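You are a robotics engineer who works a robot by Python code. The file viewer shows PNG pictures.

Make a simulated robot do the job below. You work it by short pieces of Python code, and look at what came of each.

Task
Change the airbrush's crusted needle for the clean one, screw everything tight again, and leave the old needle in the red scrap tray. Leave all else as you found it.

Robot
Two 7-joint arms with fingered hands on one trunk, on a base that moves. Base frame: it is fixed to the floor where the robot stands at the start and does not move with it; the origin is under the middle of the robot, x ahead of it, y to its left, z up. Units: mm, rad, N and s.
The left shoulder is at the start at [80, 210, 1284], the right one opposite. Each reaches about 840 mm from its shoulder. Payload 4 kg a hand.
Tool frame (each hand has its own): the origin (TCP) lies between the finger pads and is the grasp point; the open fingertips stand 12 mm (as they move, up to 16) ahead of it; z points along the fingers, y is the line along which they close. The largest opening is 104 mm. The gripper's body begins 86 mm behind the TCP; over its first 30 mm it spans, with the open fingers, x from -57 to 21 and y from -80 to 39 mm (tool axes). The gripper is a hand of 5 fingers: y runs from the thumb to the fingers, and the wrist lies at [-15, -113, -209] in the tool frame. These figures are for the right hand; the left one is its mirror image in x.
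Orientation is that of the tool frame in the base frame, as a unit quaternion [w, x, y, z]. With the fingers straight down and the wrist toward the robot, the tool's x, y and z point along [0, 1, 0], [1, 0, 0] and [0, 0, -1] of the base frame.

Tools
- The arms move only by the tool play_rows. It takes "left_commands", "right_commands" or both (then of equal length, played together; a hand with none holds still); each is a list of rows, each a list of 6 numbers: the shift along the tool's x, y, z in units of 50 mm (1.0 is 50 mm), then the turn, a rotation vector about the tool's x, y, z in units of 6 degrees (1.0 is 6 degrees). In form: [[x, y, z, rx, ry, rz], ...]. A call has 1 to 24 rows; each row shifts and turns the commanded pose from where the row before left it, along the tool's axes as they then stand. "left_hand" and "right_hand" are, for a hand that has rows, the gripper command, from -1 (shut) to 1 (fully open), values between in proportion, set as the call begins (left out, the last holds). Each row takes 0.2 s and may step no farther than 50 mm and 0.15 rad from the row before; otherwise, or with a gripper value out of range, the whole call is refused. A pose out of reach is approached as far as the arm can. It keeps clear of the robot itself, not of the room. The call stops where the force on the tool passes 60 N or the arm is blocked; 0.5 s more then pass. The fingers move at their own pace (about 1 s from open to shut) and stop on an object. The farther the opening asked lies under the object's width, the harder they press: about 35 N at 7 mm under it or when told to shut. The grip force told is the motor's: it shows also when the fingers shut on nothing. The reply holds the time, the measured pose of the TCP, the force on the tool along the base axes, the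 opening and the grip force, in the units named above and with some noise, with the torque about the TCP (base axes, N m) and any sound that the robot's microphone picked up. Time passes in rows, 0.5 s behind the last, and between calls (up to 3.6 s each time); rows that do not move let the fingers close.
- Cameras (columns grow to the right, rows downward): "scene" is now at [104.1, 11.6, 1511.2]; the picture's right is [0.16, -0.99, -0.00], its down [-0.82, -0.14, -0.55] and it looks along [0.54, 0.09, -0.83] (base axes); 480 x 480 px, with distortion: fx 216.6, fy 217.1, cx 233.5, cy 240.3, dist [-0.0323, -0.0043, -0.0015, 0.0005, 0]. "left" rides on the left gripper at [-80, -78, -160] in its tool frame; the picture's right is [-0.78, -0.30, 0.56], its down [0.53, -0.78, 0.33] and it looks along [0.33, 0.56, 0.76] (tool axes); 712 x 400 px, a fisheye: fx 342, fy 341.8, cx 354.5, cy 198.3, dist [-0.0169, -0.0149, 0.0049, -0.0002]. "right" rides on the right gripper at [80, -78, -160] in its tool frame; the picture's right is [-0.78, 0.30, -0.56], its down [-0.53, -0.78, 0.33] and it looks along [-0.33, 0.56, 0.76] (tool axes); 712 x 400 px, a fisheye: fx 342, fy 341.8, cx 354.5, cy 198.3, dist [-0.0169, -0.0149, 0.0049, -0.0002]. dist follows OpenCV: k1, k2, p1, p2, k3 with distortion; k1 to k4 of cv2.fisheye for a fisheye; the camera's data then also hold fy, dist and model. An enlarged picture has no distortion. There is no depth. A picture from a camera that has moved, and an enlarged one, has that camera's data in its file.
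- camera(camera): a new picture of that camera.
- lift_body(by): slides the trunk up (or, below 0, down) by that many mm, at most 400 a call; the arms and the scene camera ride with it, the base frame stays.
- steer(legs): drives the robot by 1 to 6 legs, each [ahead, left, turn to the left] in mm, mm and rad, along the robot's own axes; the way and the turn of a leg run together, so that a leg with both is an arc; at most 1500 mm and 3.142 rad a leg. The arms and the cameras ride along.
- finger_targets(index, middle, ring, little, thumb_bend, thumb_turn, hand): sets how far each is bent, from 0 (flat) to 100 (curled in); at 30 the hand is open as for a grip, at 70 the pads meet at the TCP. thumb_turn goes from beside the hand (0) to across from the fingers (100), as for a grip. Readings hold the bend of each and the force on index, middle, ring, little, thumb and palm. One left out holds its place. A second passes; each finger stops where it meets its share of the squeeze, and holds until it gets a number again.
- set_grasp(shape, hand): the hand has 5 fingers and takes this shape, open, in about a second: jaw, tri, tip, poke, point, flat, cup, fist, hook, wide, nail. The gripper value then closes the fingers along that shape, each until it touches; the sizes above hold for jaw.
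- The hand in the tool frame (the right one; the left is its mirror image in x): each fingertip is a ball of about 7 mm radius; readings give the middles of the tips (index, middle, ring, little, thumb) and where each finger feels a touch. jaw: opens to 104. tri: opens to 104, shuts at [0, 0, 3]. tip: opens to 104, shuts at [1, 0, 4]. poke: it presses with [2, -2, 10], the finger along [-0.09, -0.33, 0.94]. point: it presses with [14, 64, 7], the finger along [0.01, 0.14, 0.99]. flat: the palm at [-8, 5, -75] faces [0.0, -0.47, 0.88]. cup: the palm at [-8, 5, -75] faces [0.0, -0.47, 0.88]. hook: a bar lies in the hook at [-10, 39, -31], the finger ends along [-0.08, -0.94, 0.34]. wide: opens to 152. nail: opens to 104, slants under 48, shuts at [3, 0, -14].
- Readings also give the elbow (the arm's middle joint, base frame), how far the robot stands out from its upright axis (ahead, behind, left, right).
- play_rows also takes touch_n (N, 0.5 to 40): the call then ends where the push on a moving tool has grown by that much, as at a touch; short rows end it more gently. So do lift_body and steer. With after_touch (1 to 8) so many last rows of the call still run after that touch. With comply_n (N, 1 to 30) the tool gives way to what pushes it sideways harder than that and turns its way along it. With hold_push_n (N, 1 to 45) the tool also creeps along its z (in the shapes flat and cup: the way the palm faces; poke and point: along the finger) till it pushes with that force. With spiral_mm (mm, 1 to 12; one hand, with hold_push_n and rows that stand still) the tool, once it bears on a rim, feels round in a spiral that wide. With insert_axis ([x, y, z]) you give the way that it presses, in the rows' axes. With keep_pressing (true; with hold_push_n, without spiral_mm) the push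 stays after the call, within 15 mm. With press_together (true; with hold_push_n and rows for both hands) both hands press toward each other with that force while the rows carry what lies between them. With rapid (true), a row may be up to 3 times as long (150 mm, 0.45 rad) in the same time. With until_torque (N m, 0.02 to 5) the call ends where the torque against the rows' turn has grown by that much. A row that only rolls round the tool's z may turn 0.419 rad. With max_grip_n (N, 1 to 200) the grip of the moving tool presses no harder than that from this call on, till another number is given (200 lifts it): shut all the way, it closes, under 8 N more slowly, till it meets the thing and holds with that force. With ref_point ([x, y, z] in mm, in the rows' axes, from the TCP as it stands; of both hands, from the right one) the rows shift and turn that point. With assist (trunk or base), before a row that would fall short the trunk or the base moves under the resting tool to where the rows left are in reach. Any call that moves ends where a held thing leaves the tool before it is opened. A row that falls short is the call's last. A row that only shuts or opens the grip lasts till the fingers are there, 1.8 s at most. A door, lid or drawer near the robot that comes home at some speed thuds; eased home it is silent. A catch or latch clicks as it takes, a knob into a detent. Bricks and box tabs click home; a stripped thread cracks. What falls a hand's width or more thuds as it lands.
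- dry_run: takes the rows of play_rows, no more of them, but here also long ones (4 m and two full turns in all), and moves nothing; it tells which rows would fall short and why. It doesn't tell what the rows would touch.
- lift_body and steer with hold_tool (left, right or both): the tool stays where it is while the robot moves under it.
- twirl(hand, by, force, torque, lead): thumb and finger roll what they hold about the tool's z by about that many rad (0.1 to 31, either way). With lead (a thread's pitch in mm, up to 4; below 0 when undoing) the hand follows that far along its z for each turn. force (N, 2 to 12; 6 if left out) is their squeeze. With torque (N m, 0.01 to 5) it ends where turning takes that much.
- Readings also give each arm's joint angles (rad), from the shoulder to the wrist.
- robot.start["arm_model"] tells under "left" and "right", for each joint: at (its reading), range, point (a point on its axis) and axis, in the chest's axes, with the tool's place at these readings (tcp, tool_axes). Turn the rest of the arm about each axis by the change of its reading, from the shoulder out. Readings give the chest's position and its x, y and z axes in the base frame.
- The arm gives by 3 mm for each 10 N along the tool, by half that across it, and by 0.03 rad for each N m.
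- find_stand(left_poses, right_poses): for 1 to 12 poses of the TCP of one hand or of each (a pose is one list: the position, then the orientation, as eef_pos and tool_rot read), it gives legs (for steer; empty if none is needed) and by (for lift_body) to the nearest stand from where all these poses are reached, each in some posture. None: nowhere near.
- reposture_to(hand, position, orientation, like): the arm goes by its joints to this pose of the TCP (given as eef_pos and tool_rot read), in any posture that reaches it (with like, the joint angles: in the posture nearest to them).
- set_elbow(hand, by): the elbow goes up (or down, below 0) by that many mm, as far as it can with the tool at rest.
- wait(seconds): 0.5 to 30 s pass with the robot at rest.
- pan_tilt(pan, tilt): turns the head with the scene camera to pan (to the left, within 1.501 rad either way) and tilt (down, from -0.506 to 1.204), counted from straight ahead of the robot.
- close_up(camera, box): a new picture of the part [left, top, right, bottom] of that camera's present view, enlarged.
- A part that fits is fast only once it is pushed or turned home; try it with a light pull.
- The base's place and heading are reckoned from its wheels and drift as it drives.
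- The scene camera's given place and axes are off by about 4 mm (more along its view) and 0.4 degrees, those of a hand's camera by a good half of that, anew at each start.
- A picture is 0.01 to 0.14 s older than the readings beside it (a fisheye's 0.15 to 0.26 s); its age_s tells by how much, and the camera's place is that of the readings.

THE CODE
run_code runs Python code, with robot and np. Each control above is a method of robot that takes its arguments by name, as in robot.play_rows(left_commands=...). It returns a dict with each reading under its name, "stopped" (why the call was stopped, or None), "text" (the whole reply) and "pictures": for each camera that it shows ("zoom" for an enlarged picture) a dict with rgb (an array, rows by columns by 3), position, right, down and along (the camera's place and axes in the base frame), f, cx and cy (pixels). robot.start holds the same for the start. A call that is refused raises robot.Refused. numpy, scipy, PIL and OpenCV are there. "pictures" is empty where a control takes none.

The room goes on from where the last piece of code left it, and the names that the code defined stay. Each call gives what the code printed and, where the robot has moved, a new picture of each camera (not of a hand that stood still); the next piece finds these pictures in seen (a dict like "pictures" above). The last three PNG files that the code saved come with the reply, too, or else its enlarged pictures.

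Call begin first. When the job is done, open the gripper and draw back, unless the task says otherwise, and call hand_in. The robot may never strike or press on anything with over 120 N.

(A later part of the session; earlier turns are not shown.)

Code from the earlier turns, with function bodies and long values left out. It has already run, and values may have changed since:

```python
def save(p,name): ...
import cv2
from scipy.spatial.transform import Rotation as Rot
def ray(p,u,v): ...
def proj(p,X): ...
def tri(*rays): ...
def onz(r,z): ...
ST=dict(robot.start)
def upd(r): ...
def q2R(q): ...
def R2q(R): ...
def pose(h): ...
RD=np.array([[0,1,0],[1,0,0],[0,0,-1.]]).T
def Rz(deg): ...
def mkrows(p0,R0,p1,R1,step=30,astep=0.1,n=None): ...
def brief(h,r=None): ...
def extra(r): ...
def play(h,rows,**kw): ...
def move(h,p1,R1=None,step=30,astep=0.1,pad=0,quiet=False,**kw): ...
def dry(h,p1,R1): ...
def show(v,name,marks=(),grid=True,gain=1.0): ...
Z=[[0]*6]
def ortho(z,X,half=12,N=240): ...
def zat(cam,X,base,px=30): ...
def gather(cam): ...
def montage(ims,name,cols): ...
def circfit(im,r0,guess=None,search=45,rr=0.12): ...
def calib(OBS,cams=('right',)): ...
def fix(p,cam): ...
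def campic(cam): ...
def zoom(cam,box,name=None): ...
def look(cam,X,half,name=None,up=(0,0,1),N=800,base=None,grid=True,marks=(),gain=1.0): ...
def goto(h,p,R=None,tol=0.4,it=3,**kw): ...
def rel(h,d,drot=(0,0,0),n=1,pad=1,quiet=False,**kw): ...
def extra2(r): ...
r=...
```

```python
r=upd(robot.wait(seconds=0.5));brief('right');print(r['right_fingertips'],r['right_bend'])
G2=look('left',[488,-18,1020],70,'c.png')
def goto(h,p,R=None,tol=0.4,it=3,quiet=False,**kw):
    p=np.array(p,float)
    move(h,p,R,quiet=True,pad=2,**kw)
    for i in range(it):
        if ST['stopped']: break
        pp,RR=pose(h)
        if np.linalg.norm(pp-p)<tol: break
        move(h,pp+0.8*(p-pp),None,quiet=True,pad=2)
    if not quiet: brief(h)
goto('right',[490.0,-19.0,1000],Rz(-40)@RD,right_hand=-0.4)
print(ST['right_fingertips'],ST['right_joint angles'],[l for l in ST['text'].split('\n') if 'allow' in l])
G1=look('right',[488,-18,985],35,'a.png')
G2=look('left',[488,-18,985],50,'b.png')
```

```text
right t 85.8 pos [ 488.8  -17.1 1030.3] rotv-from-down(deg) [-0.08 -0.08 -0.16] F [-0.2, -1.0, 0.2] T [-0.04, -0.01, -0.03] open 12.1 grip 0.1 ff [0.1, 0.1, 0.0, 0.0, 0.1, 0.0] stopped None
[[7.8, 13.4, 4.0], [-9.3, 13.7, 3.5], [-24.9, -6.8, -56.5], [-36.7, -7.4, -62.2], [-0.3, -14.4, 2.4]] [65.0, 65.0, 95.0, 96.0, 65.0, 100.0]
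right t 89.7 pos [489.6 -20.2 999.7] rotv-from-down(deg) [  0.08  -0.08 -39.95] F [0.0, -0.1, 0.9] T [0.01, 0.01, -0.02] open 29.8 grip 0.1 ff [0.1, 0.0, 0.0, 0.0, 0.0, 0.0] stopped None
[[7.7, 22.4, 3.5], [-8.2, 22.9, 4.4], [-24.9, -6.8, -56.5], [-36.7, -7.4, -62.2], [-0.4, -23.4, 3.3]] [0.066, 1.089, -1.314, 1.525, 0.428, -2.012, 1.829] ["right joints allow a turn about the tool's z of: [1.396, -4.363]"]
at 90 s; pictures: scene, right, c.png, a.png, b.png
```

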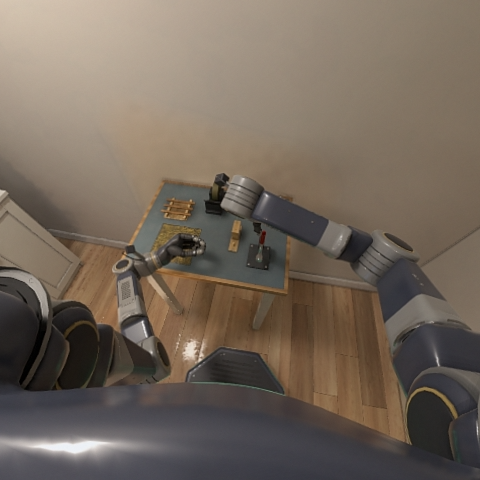

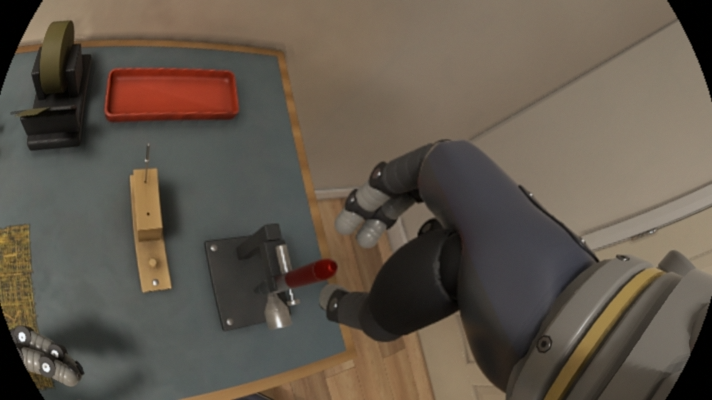

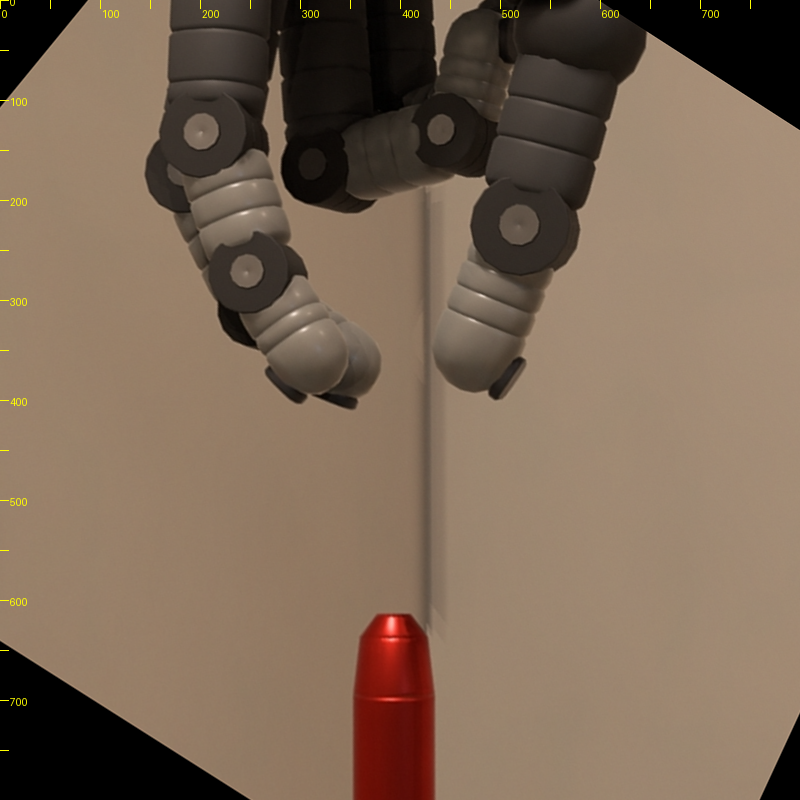

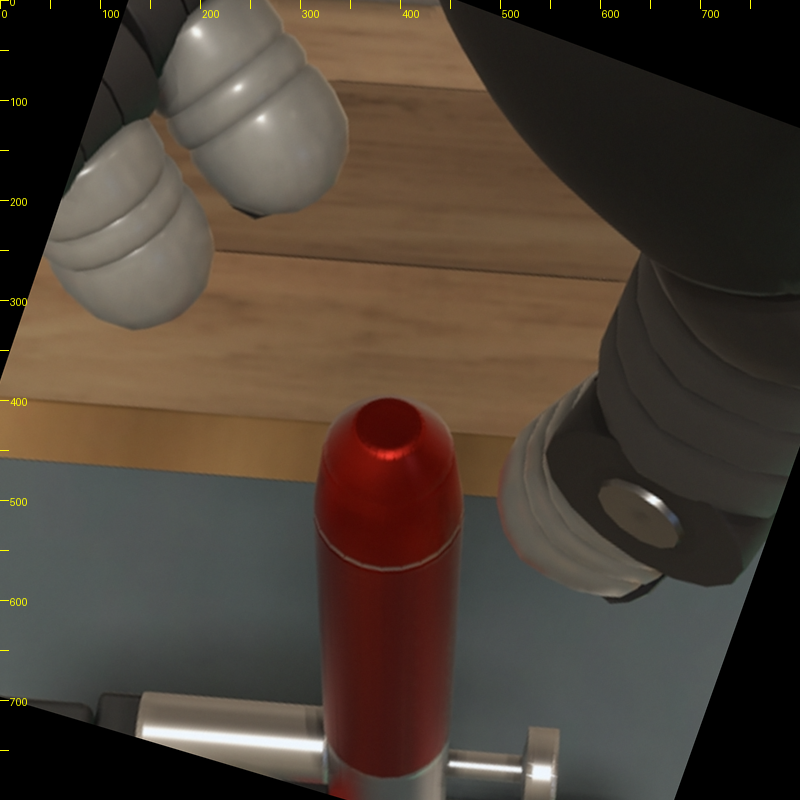

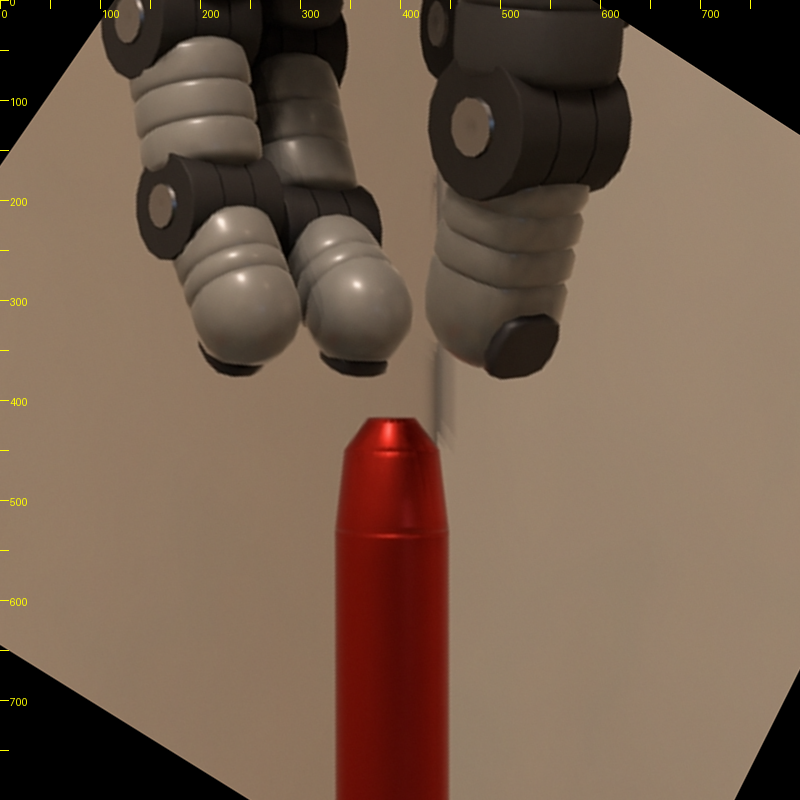

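```python
move('right',[490,-19,1000],Rz(0)@RD,pad=1)
r=upd(robot.set_elbow(hand='right',by=-60));print(r['right_joint angles'],r['right_elbow'])
goto('right',[489.3,-19.0,985],RD)
goto('right',[489.3,-19.0,963],RD,step=6,touch_n=4)
r=play('right',Z*8,right_hand=-1,max_grip_n=12);brief('right');extra2(r);print(r['right_fingertips'])
r=upd(robot.wait(seconds=0.5));extra2(r)
G1=look('right',[488,-18,960],30,'a.png')
G2=look('left',[488,-18,950],50,'b.png')
```

```text
right t 91.6 pos [ 490.4  -17.8 1000.4] rotv-from-down(deg) [0.08 0.08 0.  ] F [0.0, -0.6, 0.0] T [0.0, 0.0, -0.02] open 29.8 grip 0.1 ff [0.1, 0.0, 0.0, 0.0, 0.1, 0.0] stopped None
  | right joints allow a turn about the tool's z of: [2.094, -3.665]
[0.307, 0.895, -1.246, 1.759, 0.316, -1.662, 1.072] [293.3, -299.4, 1092.6]
right t 95.7 pos [488.9 -18.1 984.1] rotv-from-down(deg) [ 0.08  0.08 -0.08] F [-1.1, 0.0, 0.5] T [-0.01, 0.02, -0.02] open 29.8 grip 0.0 ff [0.1, 0.0, 0.0, 0.0, 0.1, 0.0] stopped None
right t 99.2 pos [490.2 -18.9 962.3] rotv-from-down(deg) [-0.24 -0.08  0.32] F [0.0, 0.4, 0.2] T [-0.02, -0.01, 0.04] open 29.8 grip 0.2 ff [0.1, 0.0, 0.1, 0.1, 0.0, 0.0] stopped None
right t 102.0 pos [490.1 -18.9 961.9] rotv-from-down(deg) [-0.24 -0.08  0.32] F [-1.1, -2.5, 0.0] T [-0.01, -0.02, 0.03] open 4.7 grip 12.2 ff [6.0, 5.0, 0.0, 0.0, 10.1, 0.0] stopped None
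  | left_mean force: [-0.14, -0.08, -0.08]
  | right_mean force: [-0.33, -0.18, -0.02]
  | right_touch: [[6.1, 6.2, 3.8], [-5.2, 5.0, 4.0], -, -, [1.2, -6.8, 2.3]]
[[9.8, 8.1, 3.9], [-10.1, 5.5, 2.7], [-25.9, -5.4, -64.1], [-36.4, -5.7, -70.2], [-0.1, -12.0, 2.1]]
  | left_mean force: [0.28, -0.14, 0.18]
  | right_mean force: [-1.15, -0.64, -0.71]
  | right_touch: [[5.7, 5.8, 3.6], [-4.5, 5.4, 4.0], -, -, [1.2, -7.0, 1.7]]
at 103 s; pictures: scene, right, a.png, b.png
```

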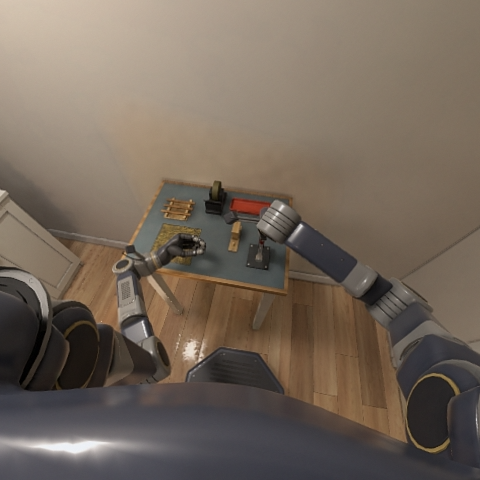

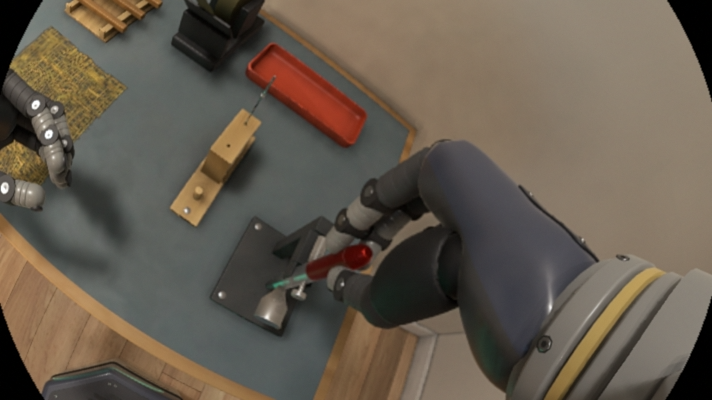

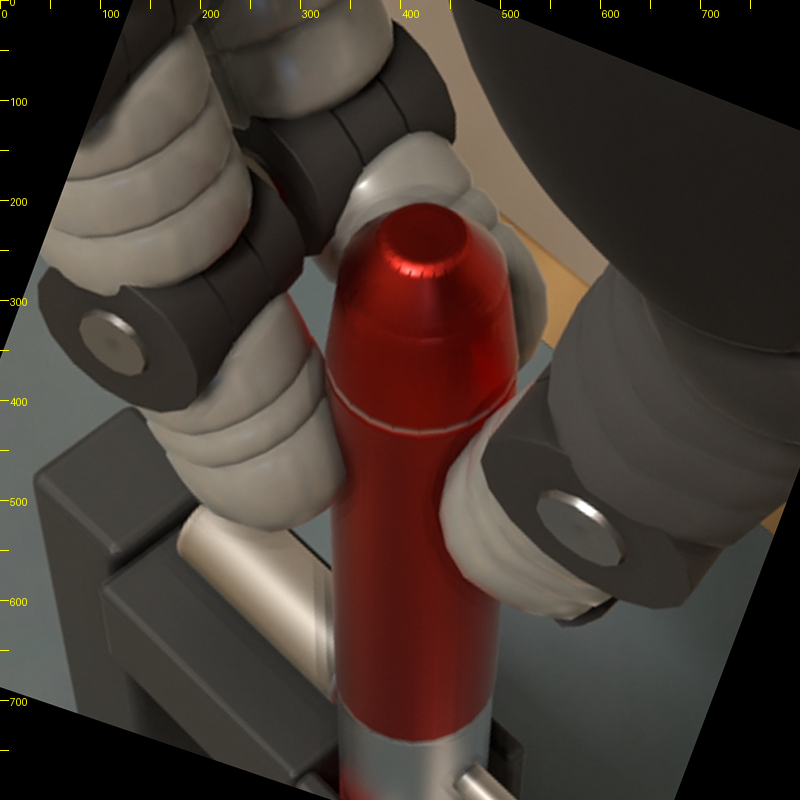

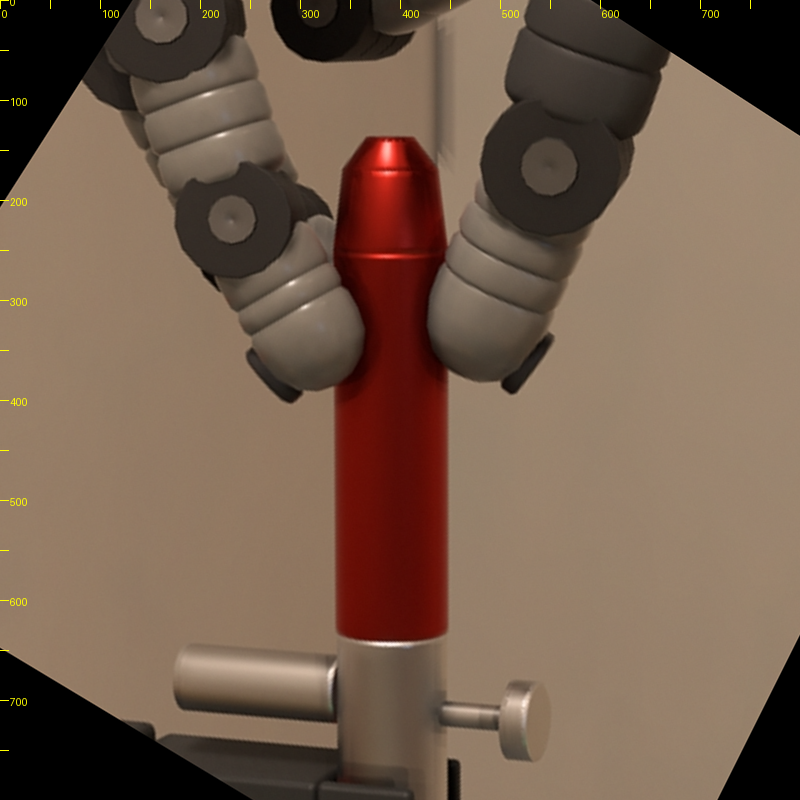

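```python
def touch(h='right'):
    return ST.get(h+'_touch')
def line(h='right'):
    p,R=pose(h);yaw=np.degrees(Rot.from_matrix(R@RD.T).as_rotvec())
    print('t%.0f'%ST['time'],p,yaw,'F',ST[h+'_contact_force'],'T',ST[h+'_torque'],'op',ST[h+'_opening'],'ff',ST[h+'_finger forces'][:2]+ST[h+'_finger forces'][4:5],[l.split(':',1)[1] for l in ST['text'].split('\n') if l.startswith(h+'_touch') or 'sound' in l or 'heard' in l],ST['stopped'] or '')
def turn(deg,dz=0,per=6,h='right',**kw):
    # deg: counter-clockwise seen from above; dz: up
    n=max(1,int(np.ceil(abs(deg)/per)))
    rows=[[0,0,-dz/n/50,0,0,-deg/n/6]]*n
    return play(h,rows,**kw)
for i in range(5):
    turn(9,0.02,per=3,max_grip_n=16);line()
G2=look('left',[488,-18,950],50,'b.png')
```

```text
t103 [489.5 -20.7 963.6] [-0.32  0.    8.76] F [-0.3, -2.3, 0.9] T [-0.04, -0.01, 0.02] op 3.1 ff [12.4, 13.6, 13.3] [' [[5.3, 5.9, 5.9], [-4.7, 2.9, 5.3], -, -, [2.1, -7.0, 3.1]]'] 
t104 [491.  -21.7 962.6] [-0.33  0.   17.57] F [-2.0, -4.9, -0.5] T [-0.02, 0.0, -0.02] op 2.5 ff [8.5, 11.8, 16.1] [' [[7.0, 3.4, 4.1], [-3.7, 3.2, 4.3], -, -, [2.9, -6.7, 3.5]]'] 
t105 [490.5 -21.6 961.3] [-0.25 -0.08 26.81] F [-0.8, -4.7, 0.3] T [0.02, -0.01, -0.08] op 3.0 ff [9.0, 12.7, 15.4] [' [[7.4, 4.4, 3.8], [-5.6, 1.9, 2.9], -, -, [2.5, -6.2, 2.7]]'] 
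t106 [490.8 -21.5 961.5] [-0.49  0.   36.  ] F [-0.6, -5.2, -0.1] T [-0.04, -0.03, -0.06] op 2.6 ff [12.0, 18.0, 16.3] [' [[6.8, 4.5, 3.9], [-4.7, 1.7, 3.6], -, -, [1.8, -5.4, 1.7]]'] 
t107 [490.4 -20.1 963.4] [-0.33 -0.17 44.97] F [-1.6, -3.9, -0.2] T [-0.03, -0.07, -0.02] op 3.3 ff [13.9, 17.7, 13.8] [' [[5.5, 6.3, 5.4], [-4.9, 1.5, 6.3], -, -, [-2.1, -5.3, 1.9]]']
at 107 s; pictures: scene, right, b.png
```

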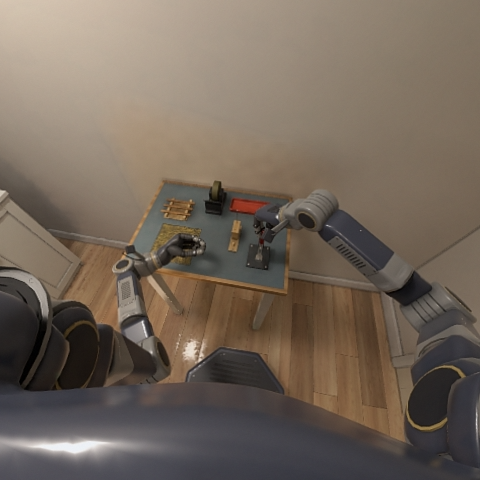

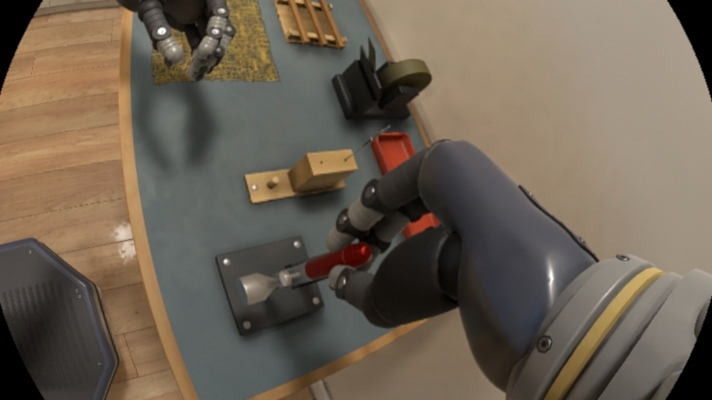

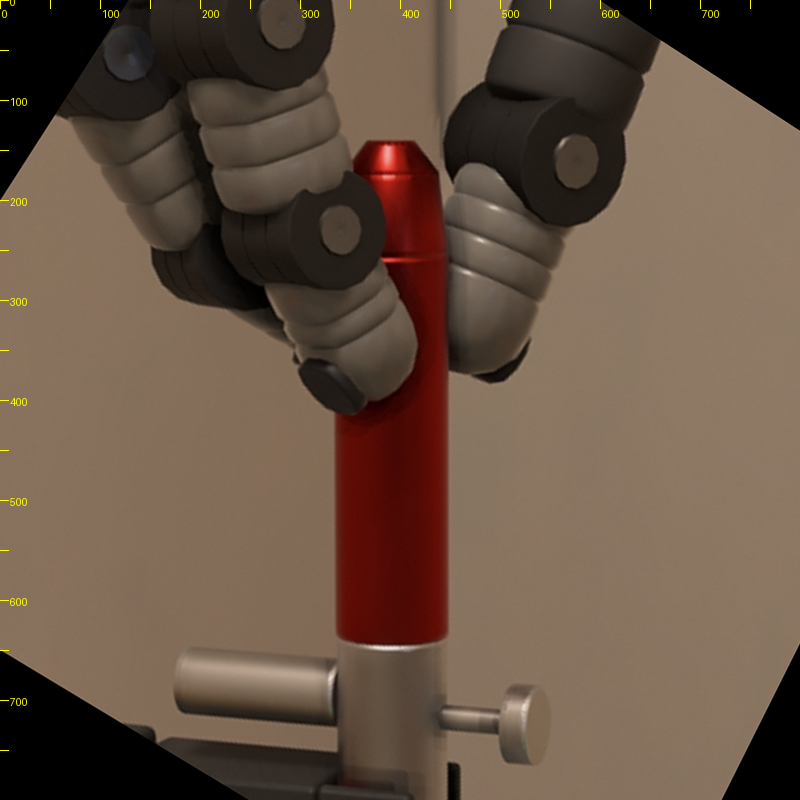

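```python
def allow(h='right'):
    return [l for l in ST['text'].split('\n') if 'allow' in l and l.startswith(h)]
def yawof(h='right'):
    R=pose(h)[1];return np.degrees(np.arctan2(R[1,1],R[0,1]))
J0=look('left',[488,-18,918],14,'a.png')
turn(45,0.1,per=6);line();print(allow(),ST['right_joint angles'],ST['right_elbow'])
total=90
r=play('right',Z*3,right_hand=-0.45);line()
move('right',[490.0,-19.2,963],Rz(-10)@RD,astep=0.14,pad=2);line();print(allow(),ST['right_joint angles'],ST['right_elbow'])
J1=look('left',[488,-18,918],14,'b.png')
G2=look('left',[488,-18,950],50,'c.png')
```

```text
t109 [492.3 -18.8 963.3] [-0.09 -0.09 90.46] F [4.0, -2.4, -1.3] T [-0.02, 0.02, -0.03] op 0.6 ff [12.9, 12.6, 14.8] [' [[5.5, 5.2, 5.4], [-4.6, 1.5, 5.4], -, -, [-1.6, -5.2, 2.2]]'] 
["right joints allow a turn about the tool's z of: [3.491, -2.094]"] [0.489, 1.054, -1.306, 1.347, 1.487, -1.248, -0.878] [297.3, -345.8, 1129.2]
t112 [492.6 -18.8 963.5] [ 0.09  0.09 90.69] F [0.7, -0.4, 0.6] T [-0.03, -0.02, -0.02] op 28.8 ff [0.1, 0.0, 0.0] [] 
right t 115.0 pos [486.3 -19.4 962.5] rotv-from-down(deg) [ -0.16  -0.16 -10.55] F [0.0, 0.1, 0.2] T [0.02, 0.0, 0.0] open 28.8 grip 0.0 ff [0.0, 0.1, 0.0, 0.1, 0.1, 0.0] stopped None
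  | right joints allow a turn about the tool's z of: [0.524, -4.014]
t115 [486.3 -19.4 962.5] [ -0.16  -0.16 -10.55] F [0.0, 0.1, 0.2] T [0.02, 0.0, 0.0] op 28.8 ff [0.0, 0.1, 0.1] [] 
["right joints allow a turn about the tool's z of: [0.524, -4.014]"] [0.257, 0.822, -1.286, 1.698, 0.176, -1.703, 1.253] [284.5, -281.7, 1073.3]
at 115 s; pictures: scene, right, a.png, b.png, c.png
```

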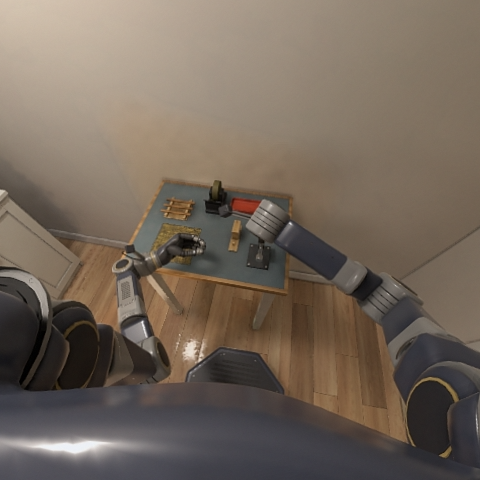

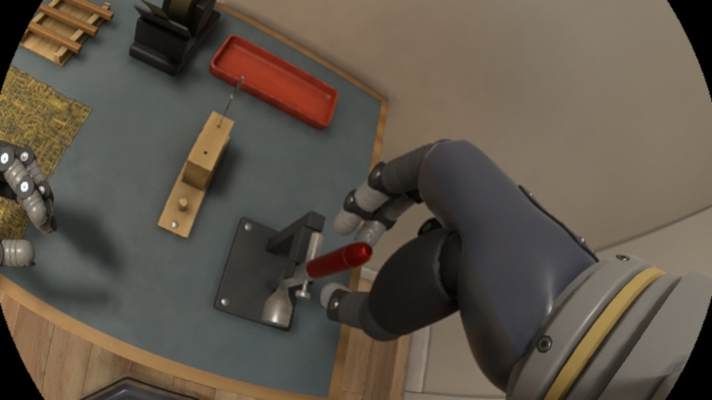

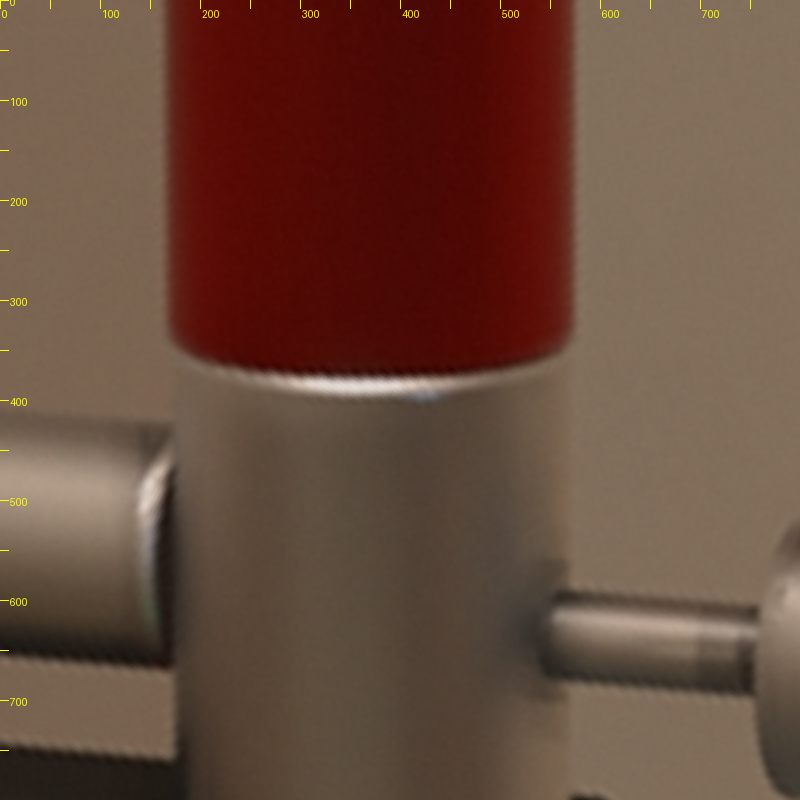

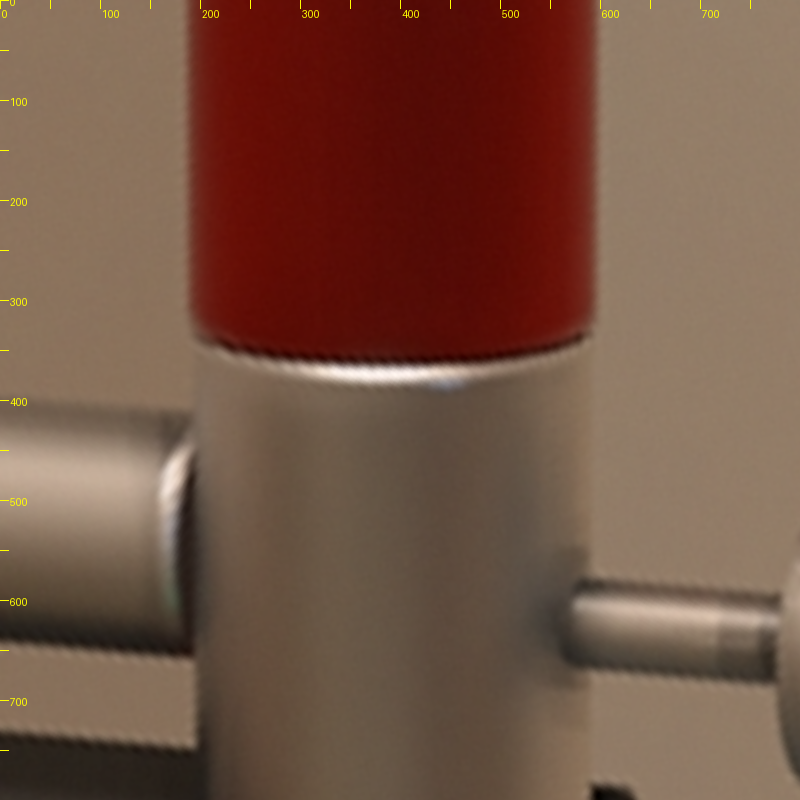

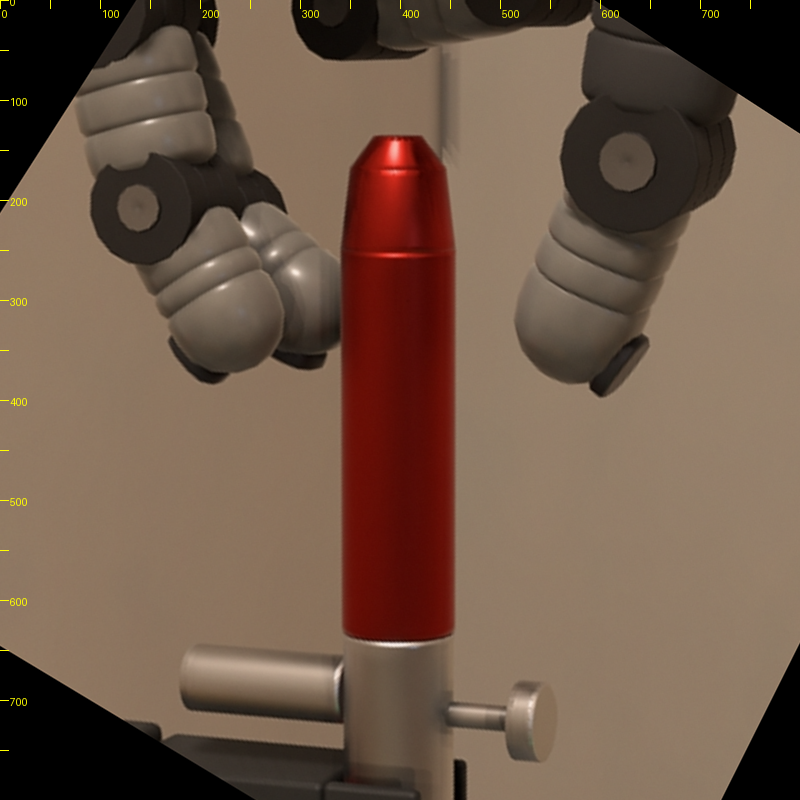

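```python
AX=np.array([490.4,-19.0])
def meanF(h='right',s=0.6):
    r=upd(robot.wait(seconds=s));return np.array(r.get(h+'_mean force',r[h+'_contact_force']))
def spin(deg,zt,ctr=None,seg=30,per=7.5,h='right',gain=0.7,log=False,**kw):
    # turn about the vertical, steering the TCP back to ctr and height zt after each piece
    ctr=AX if ctr is None else ctr
    ns=max(1,int(np.ceil(abs(deg)/seg)))
    for i in range(ns):
        p,R=pose(h);e=gain*(np.array([ctr[0],ctr[1],zt])-p)
        n=max(1,int(np.ceil(abs(deg/ns)/per)))
        r=play(h,mkrows(p,R,p+e,Rz(deg/ns)@R,n=n),**kw)
        if log: line(h)
        if r['stopped']: return r
    return r
def level(h='right'):
    p,R=pose(h);return Rz(yawof(h))@RD
def stroke_undo(z,y0=-20,y1=115,grip=12,lead=0.75,opn=-0.45):
    if abs(yawof()-y0)>3: spin(y0-yawof(),z,seg=50,per=8)
    goto('right',[AX[0],AX[1],z],level(),tol=0.6,it=2,quiet=True)
    play('right',Z*7,right_hand=-1,max_grip_n=grip);line()
    spin(y1-y0,z+lead*(y1-y0)/360);line()
    f0=meanF();p0=pose('right')[0]
    rel('right',[0,0,1.5],quiet=True);f1=meanF();p1=pose('right')[0]
    print('pull',f0,f1,p1-p0)
    return f1[2]
f=stroke_undo(963)
J1=look('left',[488,-18,918],14,'b.png')
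```

```text
t121 [490.6 -19.1 963. ] [ -0.16  -0.16 -19.79] F [0.7, 1.5, 0.0] T [0.01, 0.0, -0.01] op 6.7 ff [5.2, 5.7, 8.4] [' [[5.0, 4.7, 3.8], [-4.8, 6.3, 4.4], -, -, [-1.0, -6.4, 3.2]]'] 
t126 [491.1 -19.9 962.8] [  0.48  -0.1  114.82] F [-5.5, -0.4, -1.9] T [0.03, 0.06, 0.02] op 6.8 ff [8.2, 7.6, 8.9] [' [[6.2, 5.8, 3.6], [-4.5, 7.2, 7.2], -, -, [-0.7, -6.1, 2.1]]'] 
pull [-5.6  -0.78 -0.71] [-7.18 -1.25 -1.71] [ 0.4 -1.2  2.5]
at 128 s; pictures: scene, right, b.png
```

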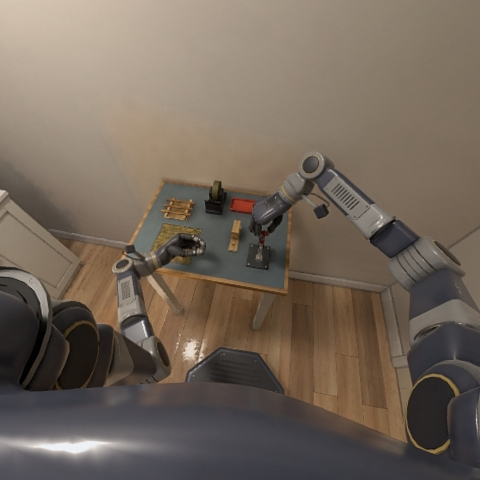

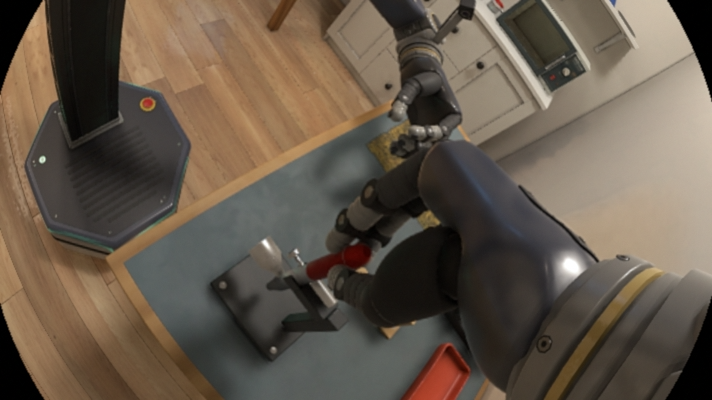

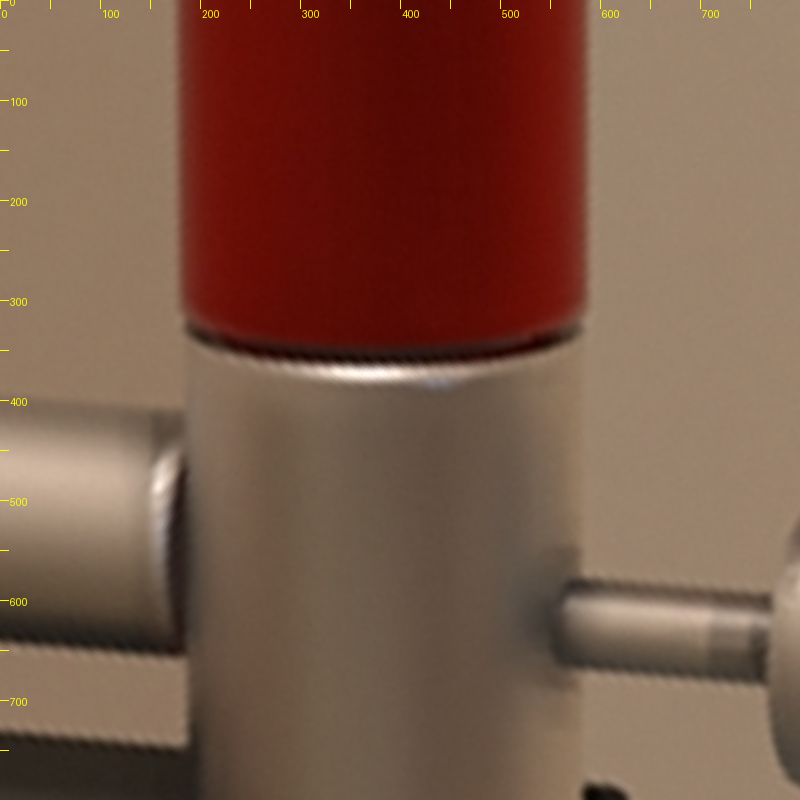

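```python
def redmask(im):
    im=im.astype(float);return (im[...,0]>2.2*im[...,1])&(im[...,0]>40)
def shift(ref,im,box):
    l,t,r_,b=box;T=cv2.cvtColor(ref[t:b,l:r_],cv2.COLOR_RGB2GRAY);I=cv2.cvtColor(im,cv2.COLOR_RGB2GRAY)
    m=cv2.matchTemplate(I,T,cv2.TM_CCOEFF_NORMED);_,s,_,loc=cv2.minMaxLoc(m)
    return loc[0]-l,loc[1]-t,s
REFJ=look('left',[488,-18,918],30)
def gap(name=None):
    v=look('left',[488,-18,918],30,name)
    dx,dy,s=shift(REFJ['rgb'],v['rgb'],(60,400,720,640))
    m=redmask(v['rgb'])[:430+dy,370+dx:410+dx].mean(1)>0.5
    idx=np.where(m)[0];i=idx[0]
    while i+1<len(m) and m[i+1]: i+=1
    return round((400+dy-i)*v['mmpp'],2)
def spin(deg,zt,ctr=None,seg=30,per=7.5,h='right',gain=0.7,log=False,kf=0,**kw):
    ctr=AX if ctr is None else ctr
    ns=max(1,int(np.ceil(abs(deg)/seg)))
    for i in range(ns):
        p,R=pose(h);e=gain*(np.array([ctr[0],ctr[1],zt])-p)
        if kf: e[:2]=np.clip(kf*np.array(ST[h+'_contact_force'][:2]),-1.2,1.2)
        n=max(1,int(np.ceil(abs(deg/ns)/per)))
        r=play(h,mkrows(p,R,p+e,Rz(deg/ns)@R,n=n),**kw)
        if log: line(h)
        if r['stopped']: return r
    return r
def release(opn=-0.45):
    play('right',Z*3,right_hand=opn)
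def stroke_undo(z,y0=-20,y1=115,grip=12,lead=1.0,log=False):
    if abs(yawof()-y0)>3: spin(y0-yawof(),z,seg=50,per=8)
    goto('right',[AX[0],AX[1],z],level(),tol=0.6,it=2,quiet=True)
    play('right',Z*7,right_hand=-1,max_grip_n=grip)
    spin(y1-y0,z+lead*(y1-y0)/360,kf=0.25,log=log);line()
    g0=gap();f0=meanF();p0=pose('right')[0]
    rel('right',[0,0,2],quiet=True);f1=meanF();p1=pose('right')[0];g1=gap()
    print('pull',f0,f1,p1-p0,'gap',g0,g1)
    return g0,g1
print(gap('a.png'))
total=225
for i in range(2):
    release()
    g0,g1=stroke_undo(963.5,log=(i==0));total+=135;print(total)
    if g1-g0>0.7: break
gap('b.png')
```

```text
1.8
t142 [488.4 -18.8 964.3] [ 0.24 -0.08  6.49] F [-1.3, -0.2, 0.4] T [0.03, 0.0, -0.02] op 6.0 ff [5.8, 6.5, 10.7] [' [[4.4, 4.0, 2.8], [-5.4, 5.6, 6.3], -, -, [0.2, -6.1, 3.3]]'] 
t143 [488.5 -19.  964. ] [ 0.33 -0.33 33.79] F [-1.2, 1.2, 1.5] T [0.03, -0.02, -0.04] op 7.0 ff [6.0, 6.8, 10.6] [' [[4.6, 4.1, 3.8], [-5.5, 5.4, 6.6], -, -, [0.4, -5.6, 1.9]]'] 
t144 [488.3 -19.2 964.3] [ 0.34  0.17 60.82] F [0.0, 1.1, 0.2] T [0.05, -0.05, 0.01] op 7.1 ff [6.1, 7.3, 9.9] [' [[4.8, 4.7, 3.3], [-5.2, 5.3, 6.6], -, -, [-0.5, -6.2, 1.3]]'] 
t145 [488.6 -19.1 964. ] [ 0.54  0.   87.82] F [-2.1, -0.7, 1.4] T [0.02, -0.03, -0.01] op 7.2 ff [5.8, 6.9, 10.6] [' [[5.2, 5.1, 3.7], [-5.0, 4.9, 6.6], -, -, [-1.1, -5.5, 2.1]]'] 
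t146 [488.5 -19.  964. ] [  0.77   0.   114.82] F [-1.1, -1.9, 2.5] T [0.03, 0.02, -0.02] op 7.2 ff [5.7, 6.8, 10.7] [' [[4.0, 4.5, 2.8], [-4.8, 5.1, 5.9], -, -, [-1.1, -6.9, 1.4]]'] 
t146 [488.5 -19.  964. ] [  0.77   0.   114.82] F [-1.1, -1.9, 2.5] T [0.03, 0.02, -0.02] op 7.2 ff [5.7, 6.8, 10.7] [' [[4.0, 4.5, 2.8], [-4.8, 5.1, 5.9], -, -, [-1.1, -6.9, 1.4]]'] 
pull [-0.59 -1.06  1.57] [-0.57 -2.16 -2.03] [-0.1  0.2  0.6] gap 2.1 2.18
360
t166 [489.9 -17.8 964.8] [  0.87   0.48 115.07] F [0.9, 0.4, -1.7] T [0.03, -0.02, -0.01] op 5.7 ff [5.5, 9.1, 8.9] [' [[5.4, 4.0, 3.9], [-4.4, 4.3, 7.3], -, -, [0.0, -7.1, 1.9]]'] 
pull [ 0.11  0.21 -1.  ] [ 1.43  0.41 -4.38] [-0.3 -1.1  1.1] gap 2.55 2.55
495
at 168 s; pictures: scene, a.png, b.png
```

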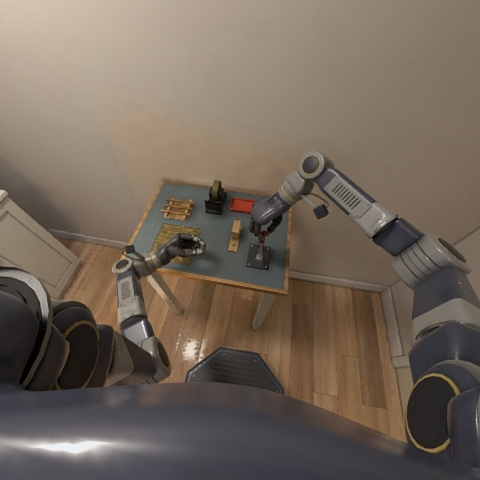

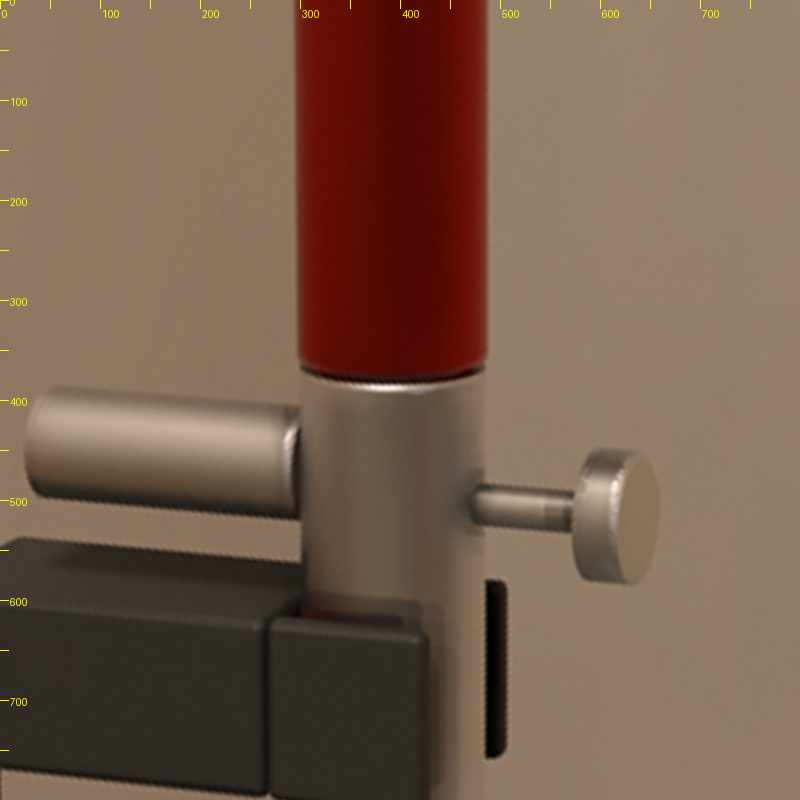

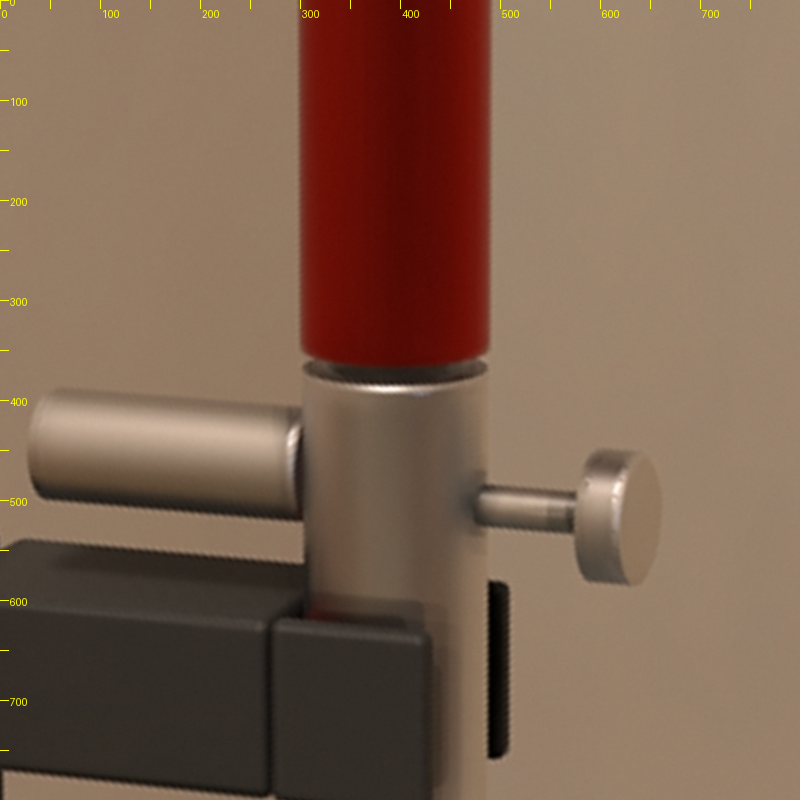

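```python
AX=np.array([489.2,-18.8])
for i in range(5):
    release()
    g0,g1=stroke_undo(963+(g1-1.2));total+=135;print(total)
    if g1-g0>0.5: break
gap('b.png')
```

```text
t186 [489.9 -19.9 964.8] [  0.19   0.   115.18] F [-0.8, 1.0, 3.0] T [0.04, 0.0, 0.0] op 3.3 ff [7.6, 7.2, 10.5] [' [[5.8, 3.6, 3.9], [-6.4, 3.9, 4.3], -, -, [-1.1, -7.2, 2.5]]'] 
pull [-0.85  1.45  2.69] [-1.3   0.34 -2.87] [-0.8  1.1  0.2] gap 2.92 2.92
630
t204 [491.  -19.5 965.6] [  1.06   0.1  115.18] F [0.1, 1.4, -6.5] T [0.0, 0.01, 0.01] op 4.3 ff [6.6, 7.0, 9.1] [' [[6.1, 3.6, 4.1], [-6.2, 4.8, 5.2], -, -, [0.3, -5.7, 2.6]]'] 
pull [ 1.07  1.83 -6.6 ] [-0.54  0.93 -8.32] [-0.5  0.4 -0.3] gap 3.38 3.38
765
t226 [490.1 -19.2 965.8] [  0.29  -0.1  114.82] F [2.4, 0.0, 1.0] T [0.01, -0.01, -0.03] op 6.3 ff [5.9, 6.8, 8.1] [' [[5.6, 4.1, 3.7], [-5.6, 5.0, 5.4], -, -, [0.6, -5.4, 2.8]]'] 
pull [ 1.32 -0.18  1.47] [ 0.08 -0.43 -0.17] [0.4 0.  0.5] gap 3.75 3.75
900
t244 [489.  -19.5 967.1] [  0.68   0.1  115.18] F [1.1, -2.1, -0.2] T [0.03, -0.03, -0.01] op 3.1 ff [5.7, 7.5, 11.7] [' [[5.5, 3.4, 3.2], [-5.8, 5.2, 4.8], -, -, [-0.8, -7.2, 3.0]]'] 
pull [ 1.13 -2.4  -0.15] [ 1.29 -2.1  -1.9 ] [ 0.  -0.2  0.3] gap 4.12 4.05
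1035
t264 [488.7 -18.6 965.6] [  0.39   0.   115.29] F [0.6, -0.1, 0.5] T [-0.04, 0.0, 0.02] op 4.4 ff [4.8, 5.2, 7.9] [' [[4.3, 5.6, 4.1], [-4.5, 4.3, 4.9], -, -, [-1.5, -5.7, 2.3]]'] 
pull [ 0.59  0.04 -0.1 ] [0.1  0.39 0.01] [ 0.4 -0.3  1.7] gap 4.12 6.22
1170
at 266 s; pictures: scene, b.png
```

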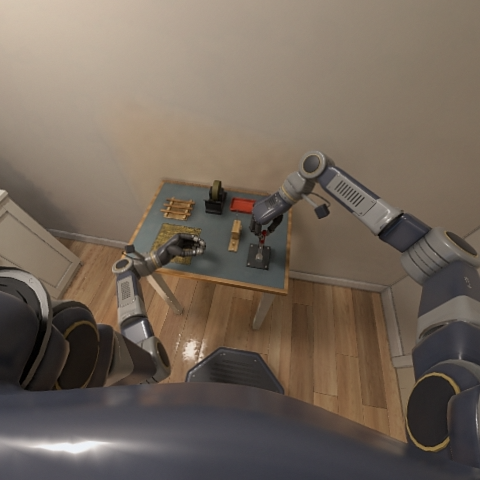

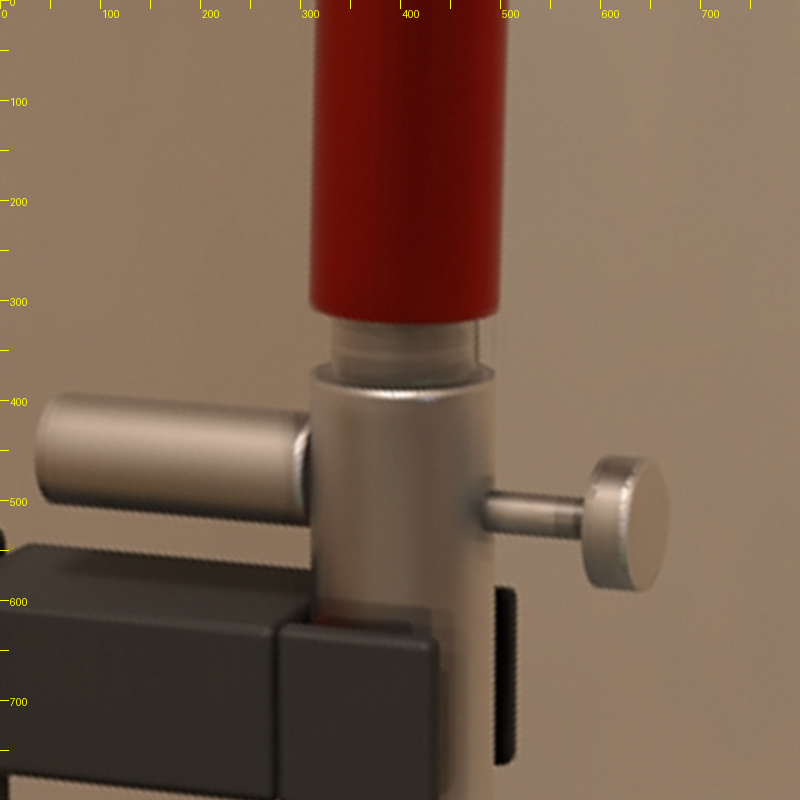

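```python
print(pose('right')[0]);HOFF=pose('right')
G0=look('left',[488,-18,950],50,'c.png')
rel('right',[0,0,15],n=6,touch_n=3);line()
G2=look('left',[488,-18,950],50,'a.png')
if not ST['stopped']:
    rel('right',[0,0,50],n=14,touch_n=3);line()
G3=look('left',[488,-18,970],70,'b.png')
```

```text
[488.9 -19.4 967.5]
right t 267.5 pos [489.3 -18.9 982.5] rotv-from-down(deg) [  0.29   0.1  115.18] F [0.5, -0.7, 0.1] T [0.01, -0.01, -0.01] open 5.5 grip 8.7 ff [5.0, 5.8, 0.0, 0.0, 7.9, 0.0] stopped None
  | right_touch: [[5.9, 3.4, 3.1], [-5.6, 3.8, 4.3], -, -, [0.2, -7.1, 3.0]]
t268 [489.3 -18.9 982.5] [  0.29   0.1  115.18] F [0.5, -0.7, 0.1] T [0.01, -0.01, -0.01] op 5.5 ff [5.0, 5.8, 7.9] [' [[5.9, 3.4, 3.1], [-5.6, 3.8, 4.3], -, -, [0.2, -7.1, 3.0]]'] 
right t 270.7 pos [ 489.2  -19.7 1032.8] rotv-from-down(deg) [  0.29   0.1  115.18] F [-0.7, -0.8, -0.6] T [0.0, 0.01, 0.01] open 4.6 grip 8.1 ff [5.4, 6.0, 0.1, 0.0, 7.5, 0.1] stopped None
  | right_touch: [[5.3, 4.9, 2.5], [-5.0, 4.1, 3.4], -, -, [0.2, -6.3, 3.0]]
t271 [ 489.2  -19.7 1032.8] [  0.29   0.1  115.18] F [-0.7, -0.8, -0.6] T [0.0, 0.01, 0.01] op 4.6 ff [5.4, 6.0, 7.5] [' [[5.3, 4.9, 2.5], [-5.0, 4.1, 3.4], -, -, [0.2, -6.3, 3.0]]']
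at 271 s; pictures: scene, right, c.png, a.png, b.png
```

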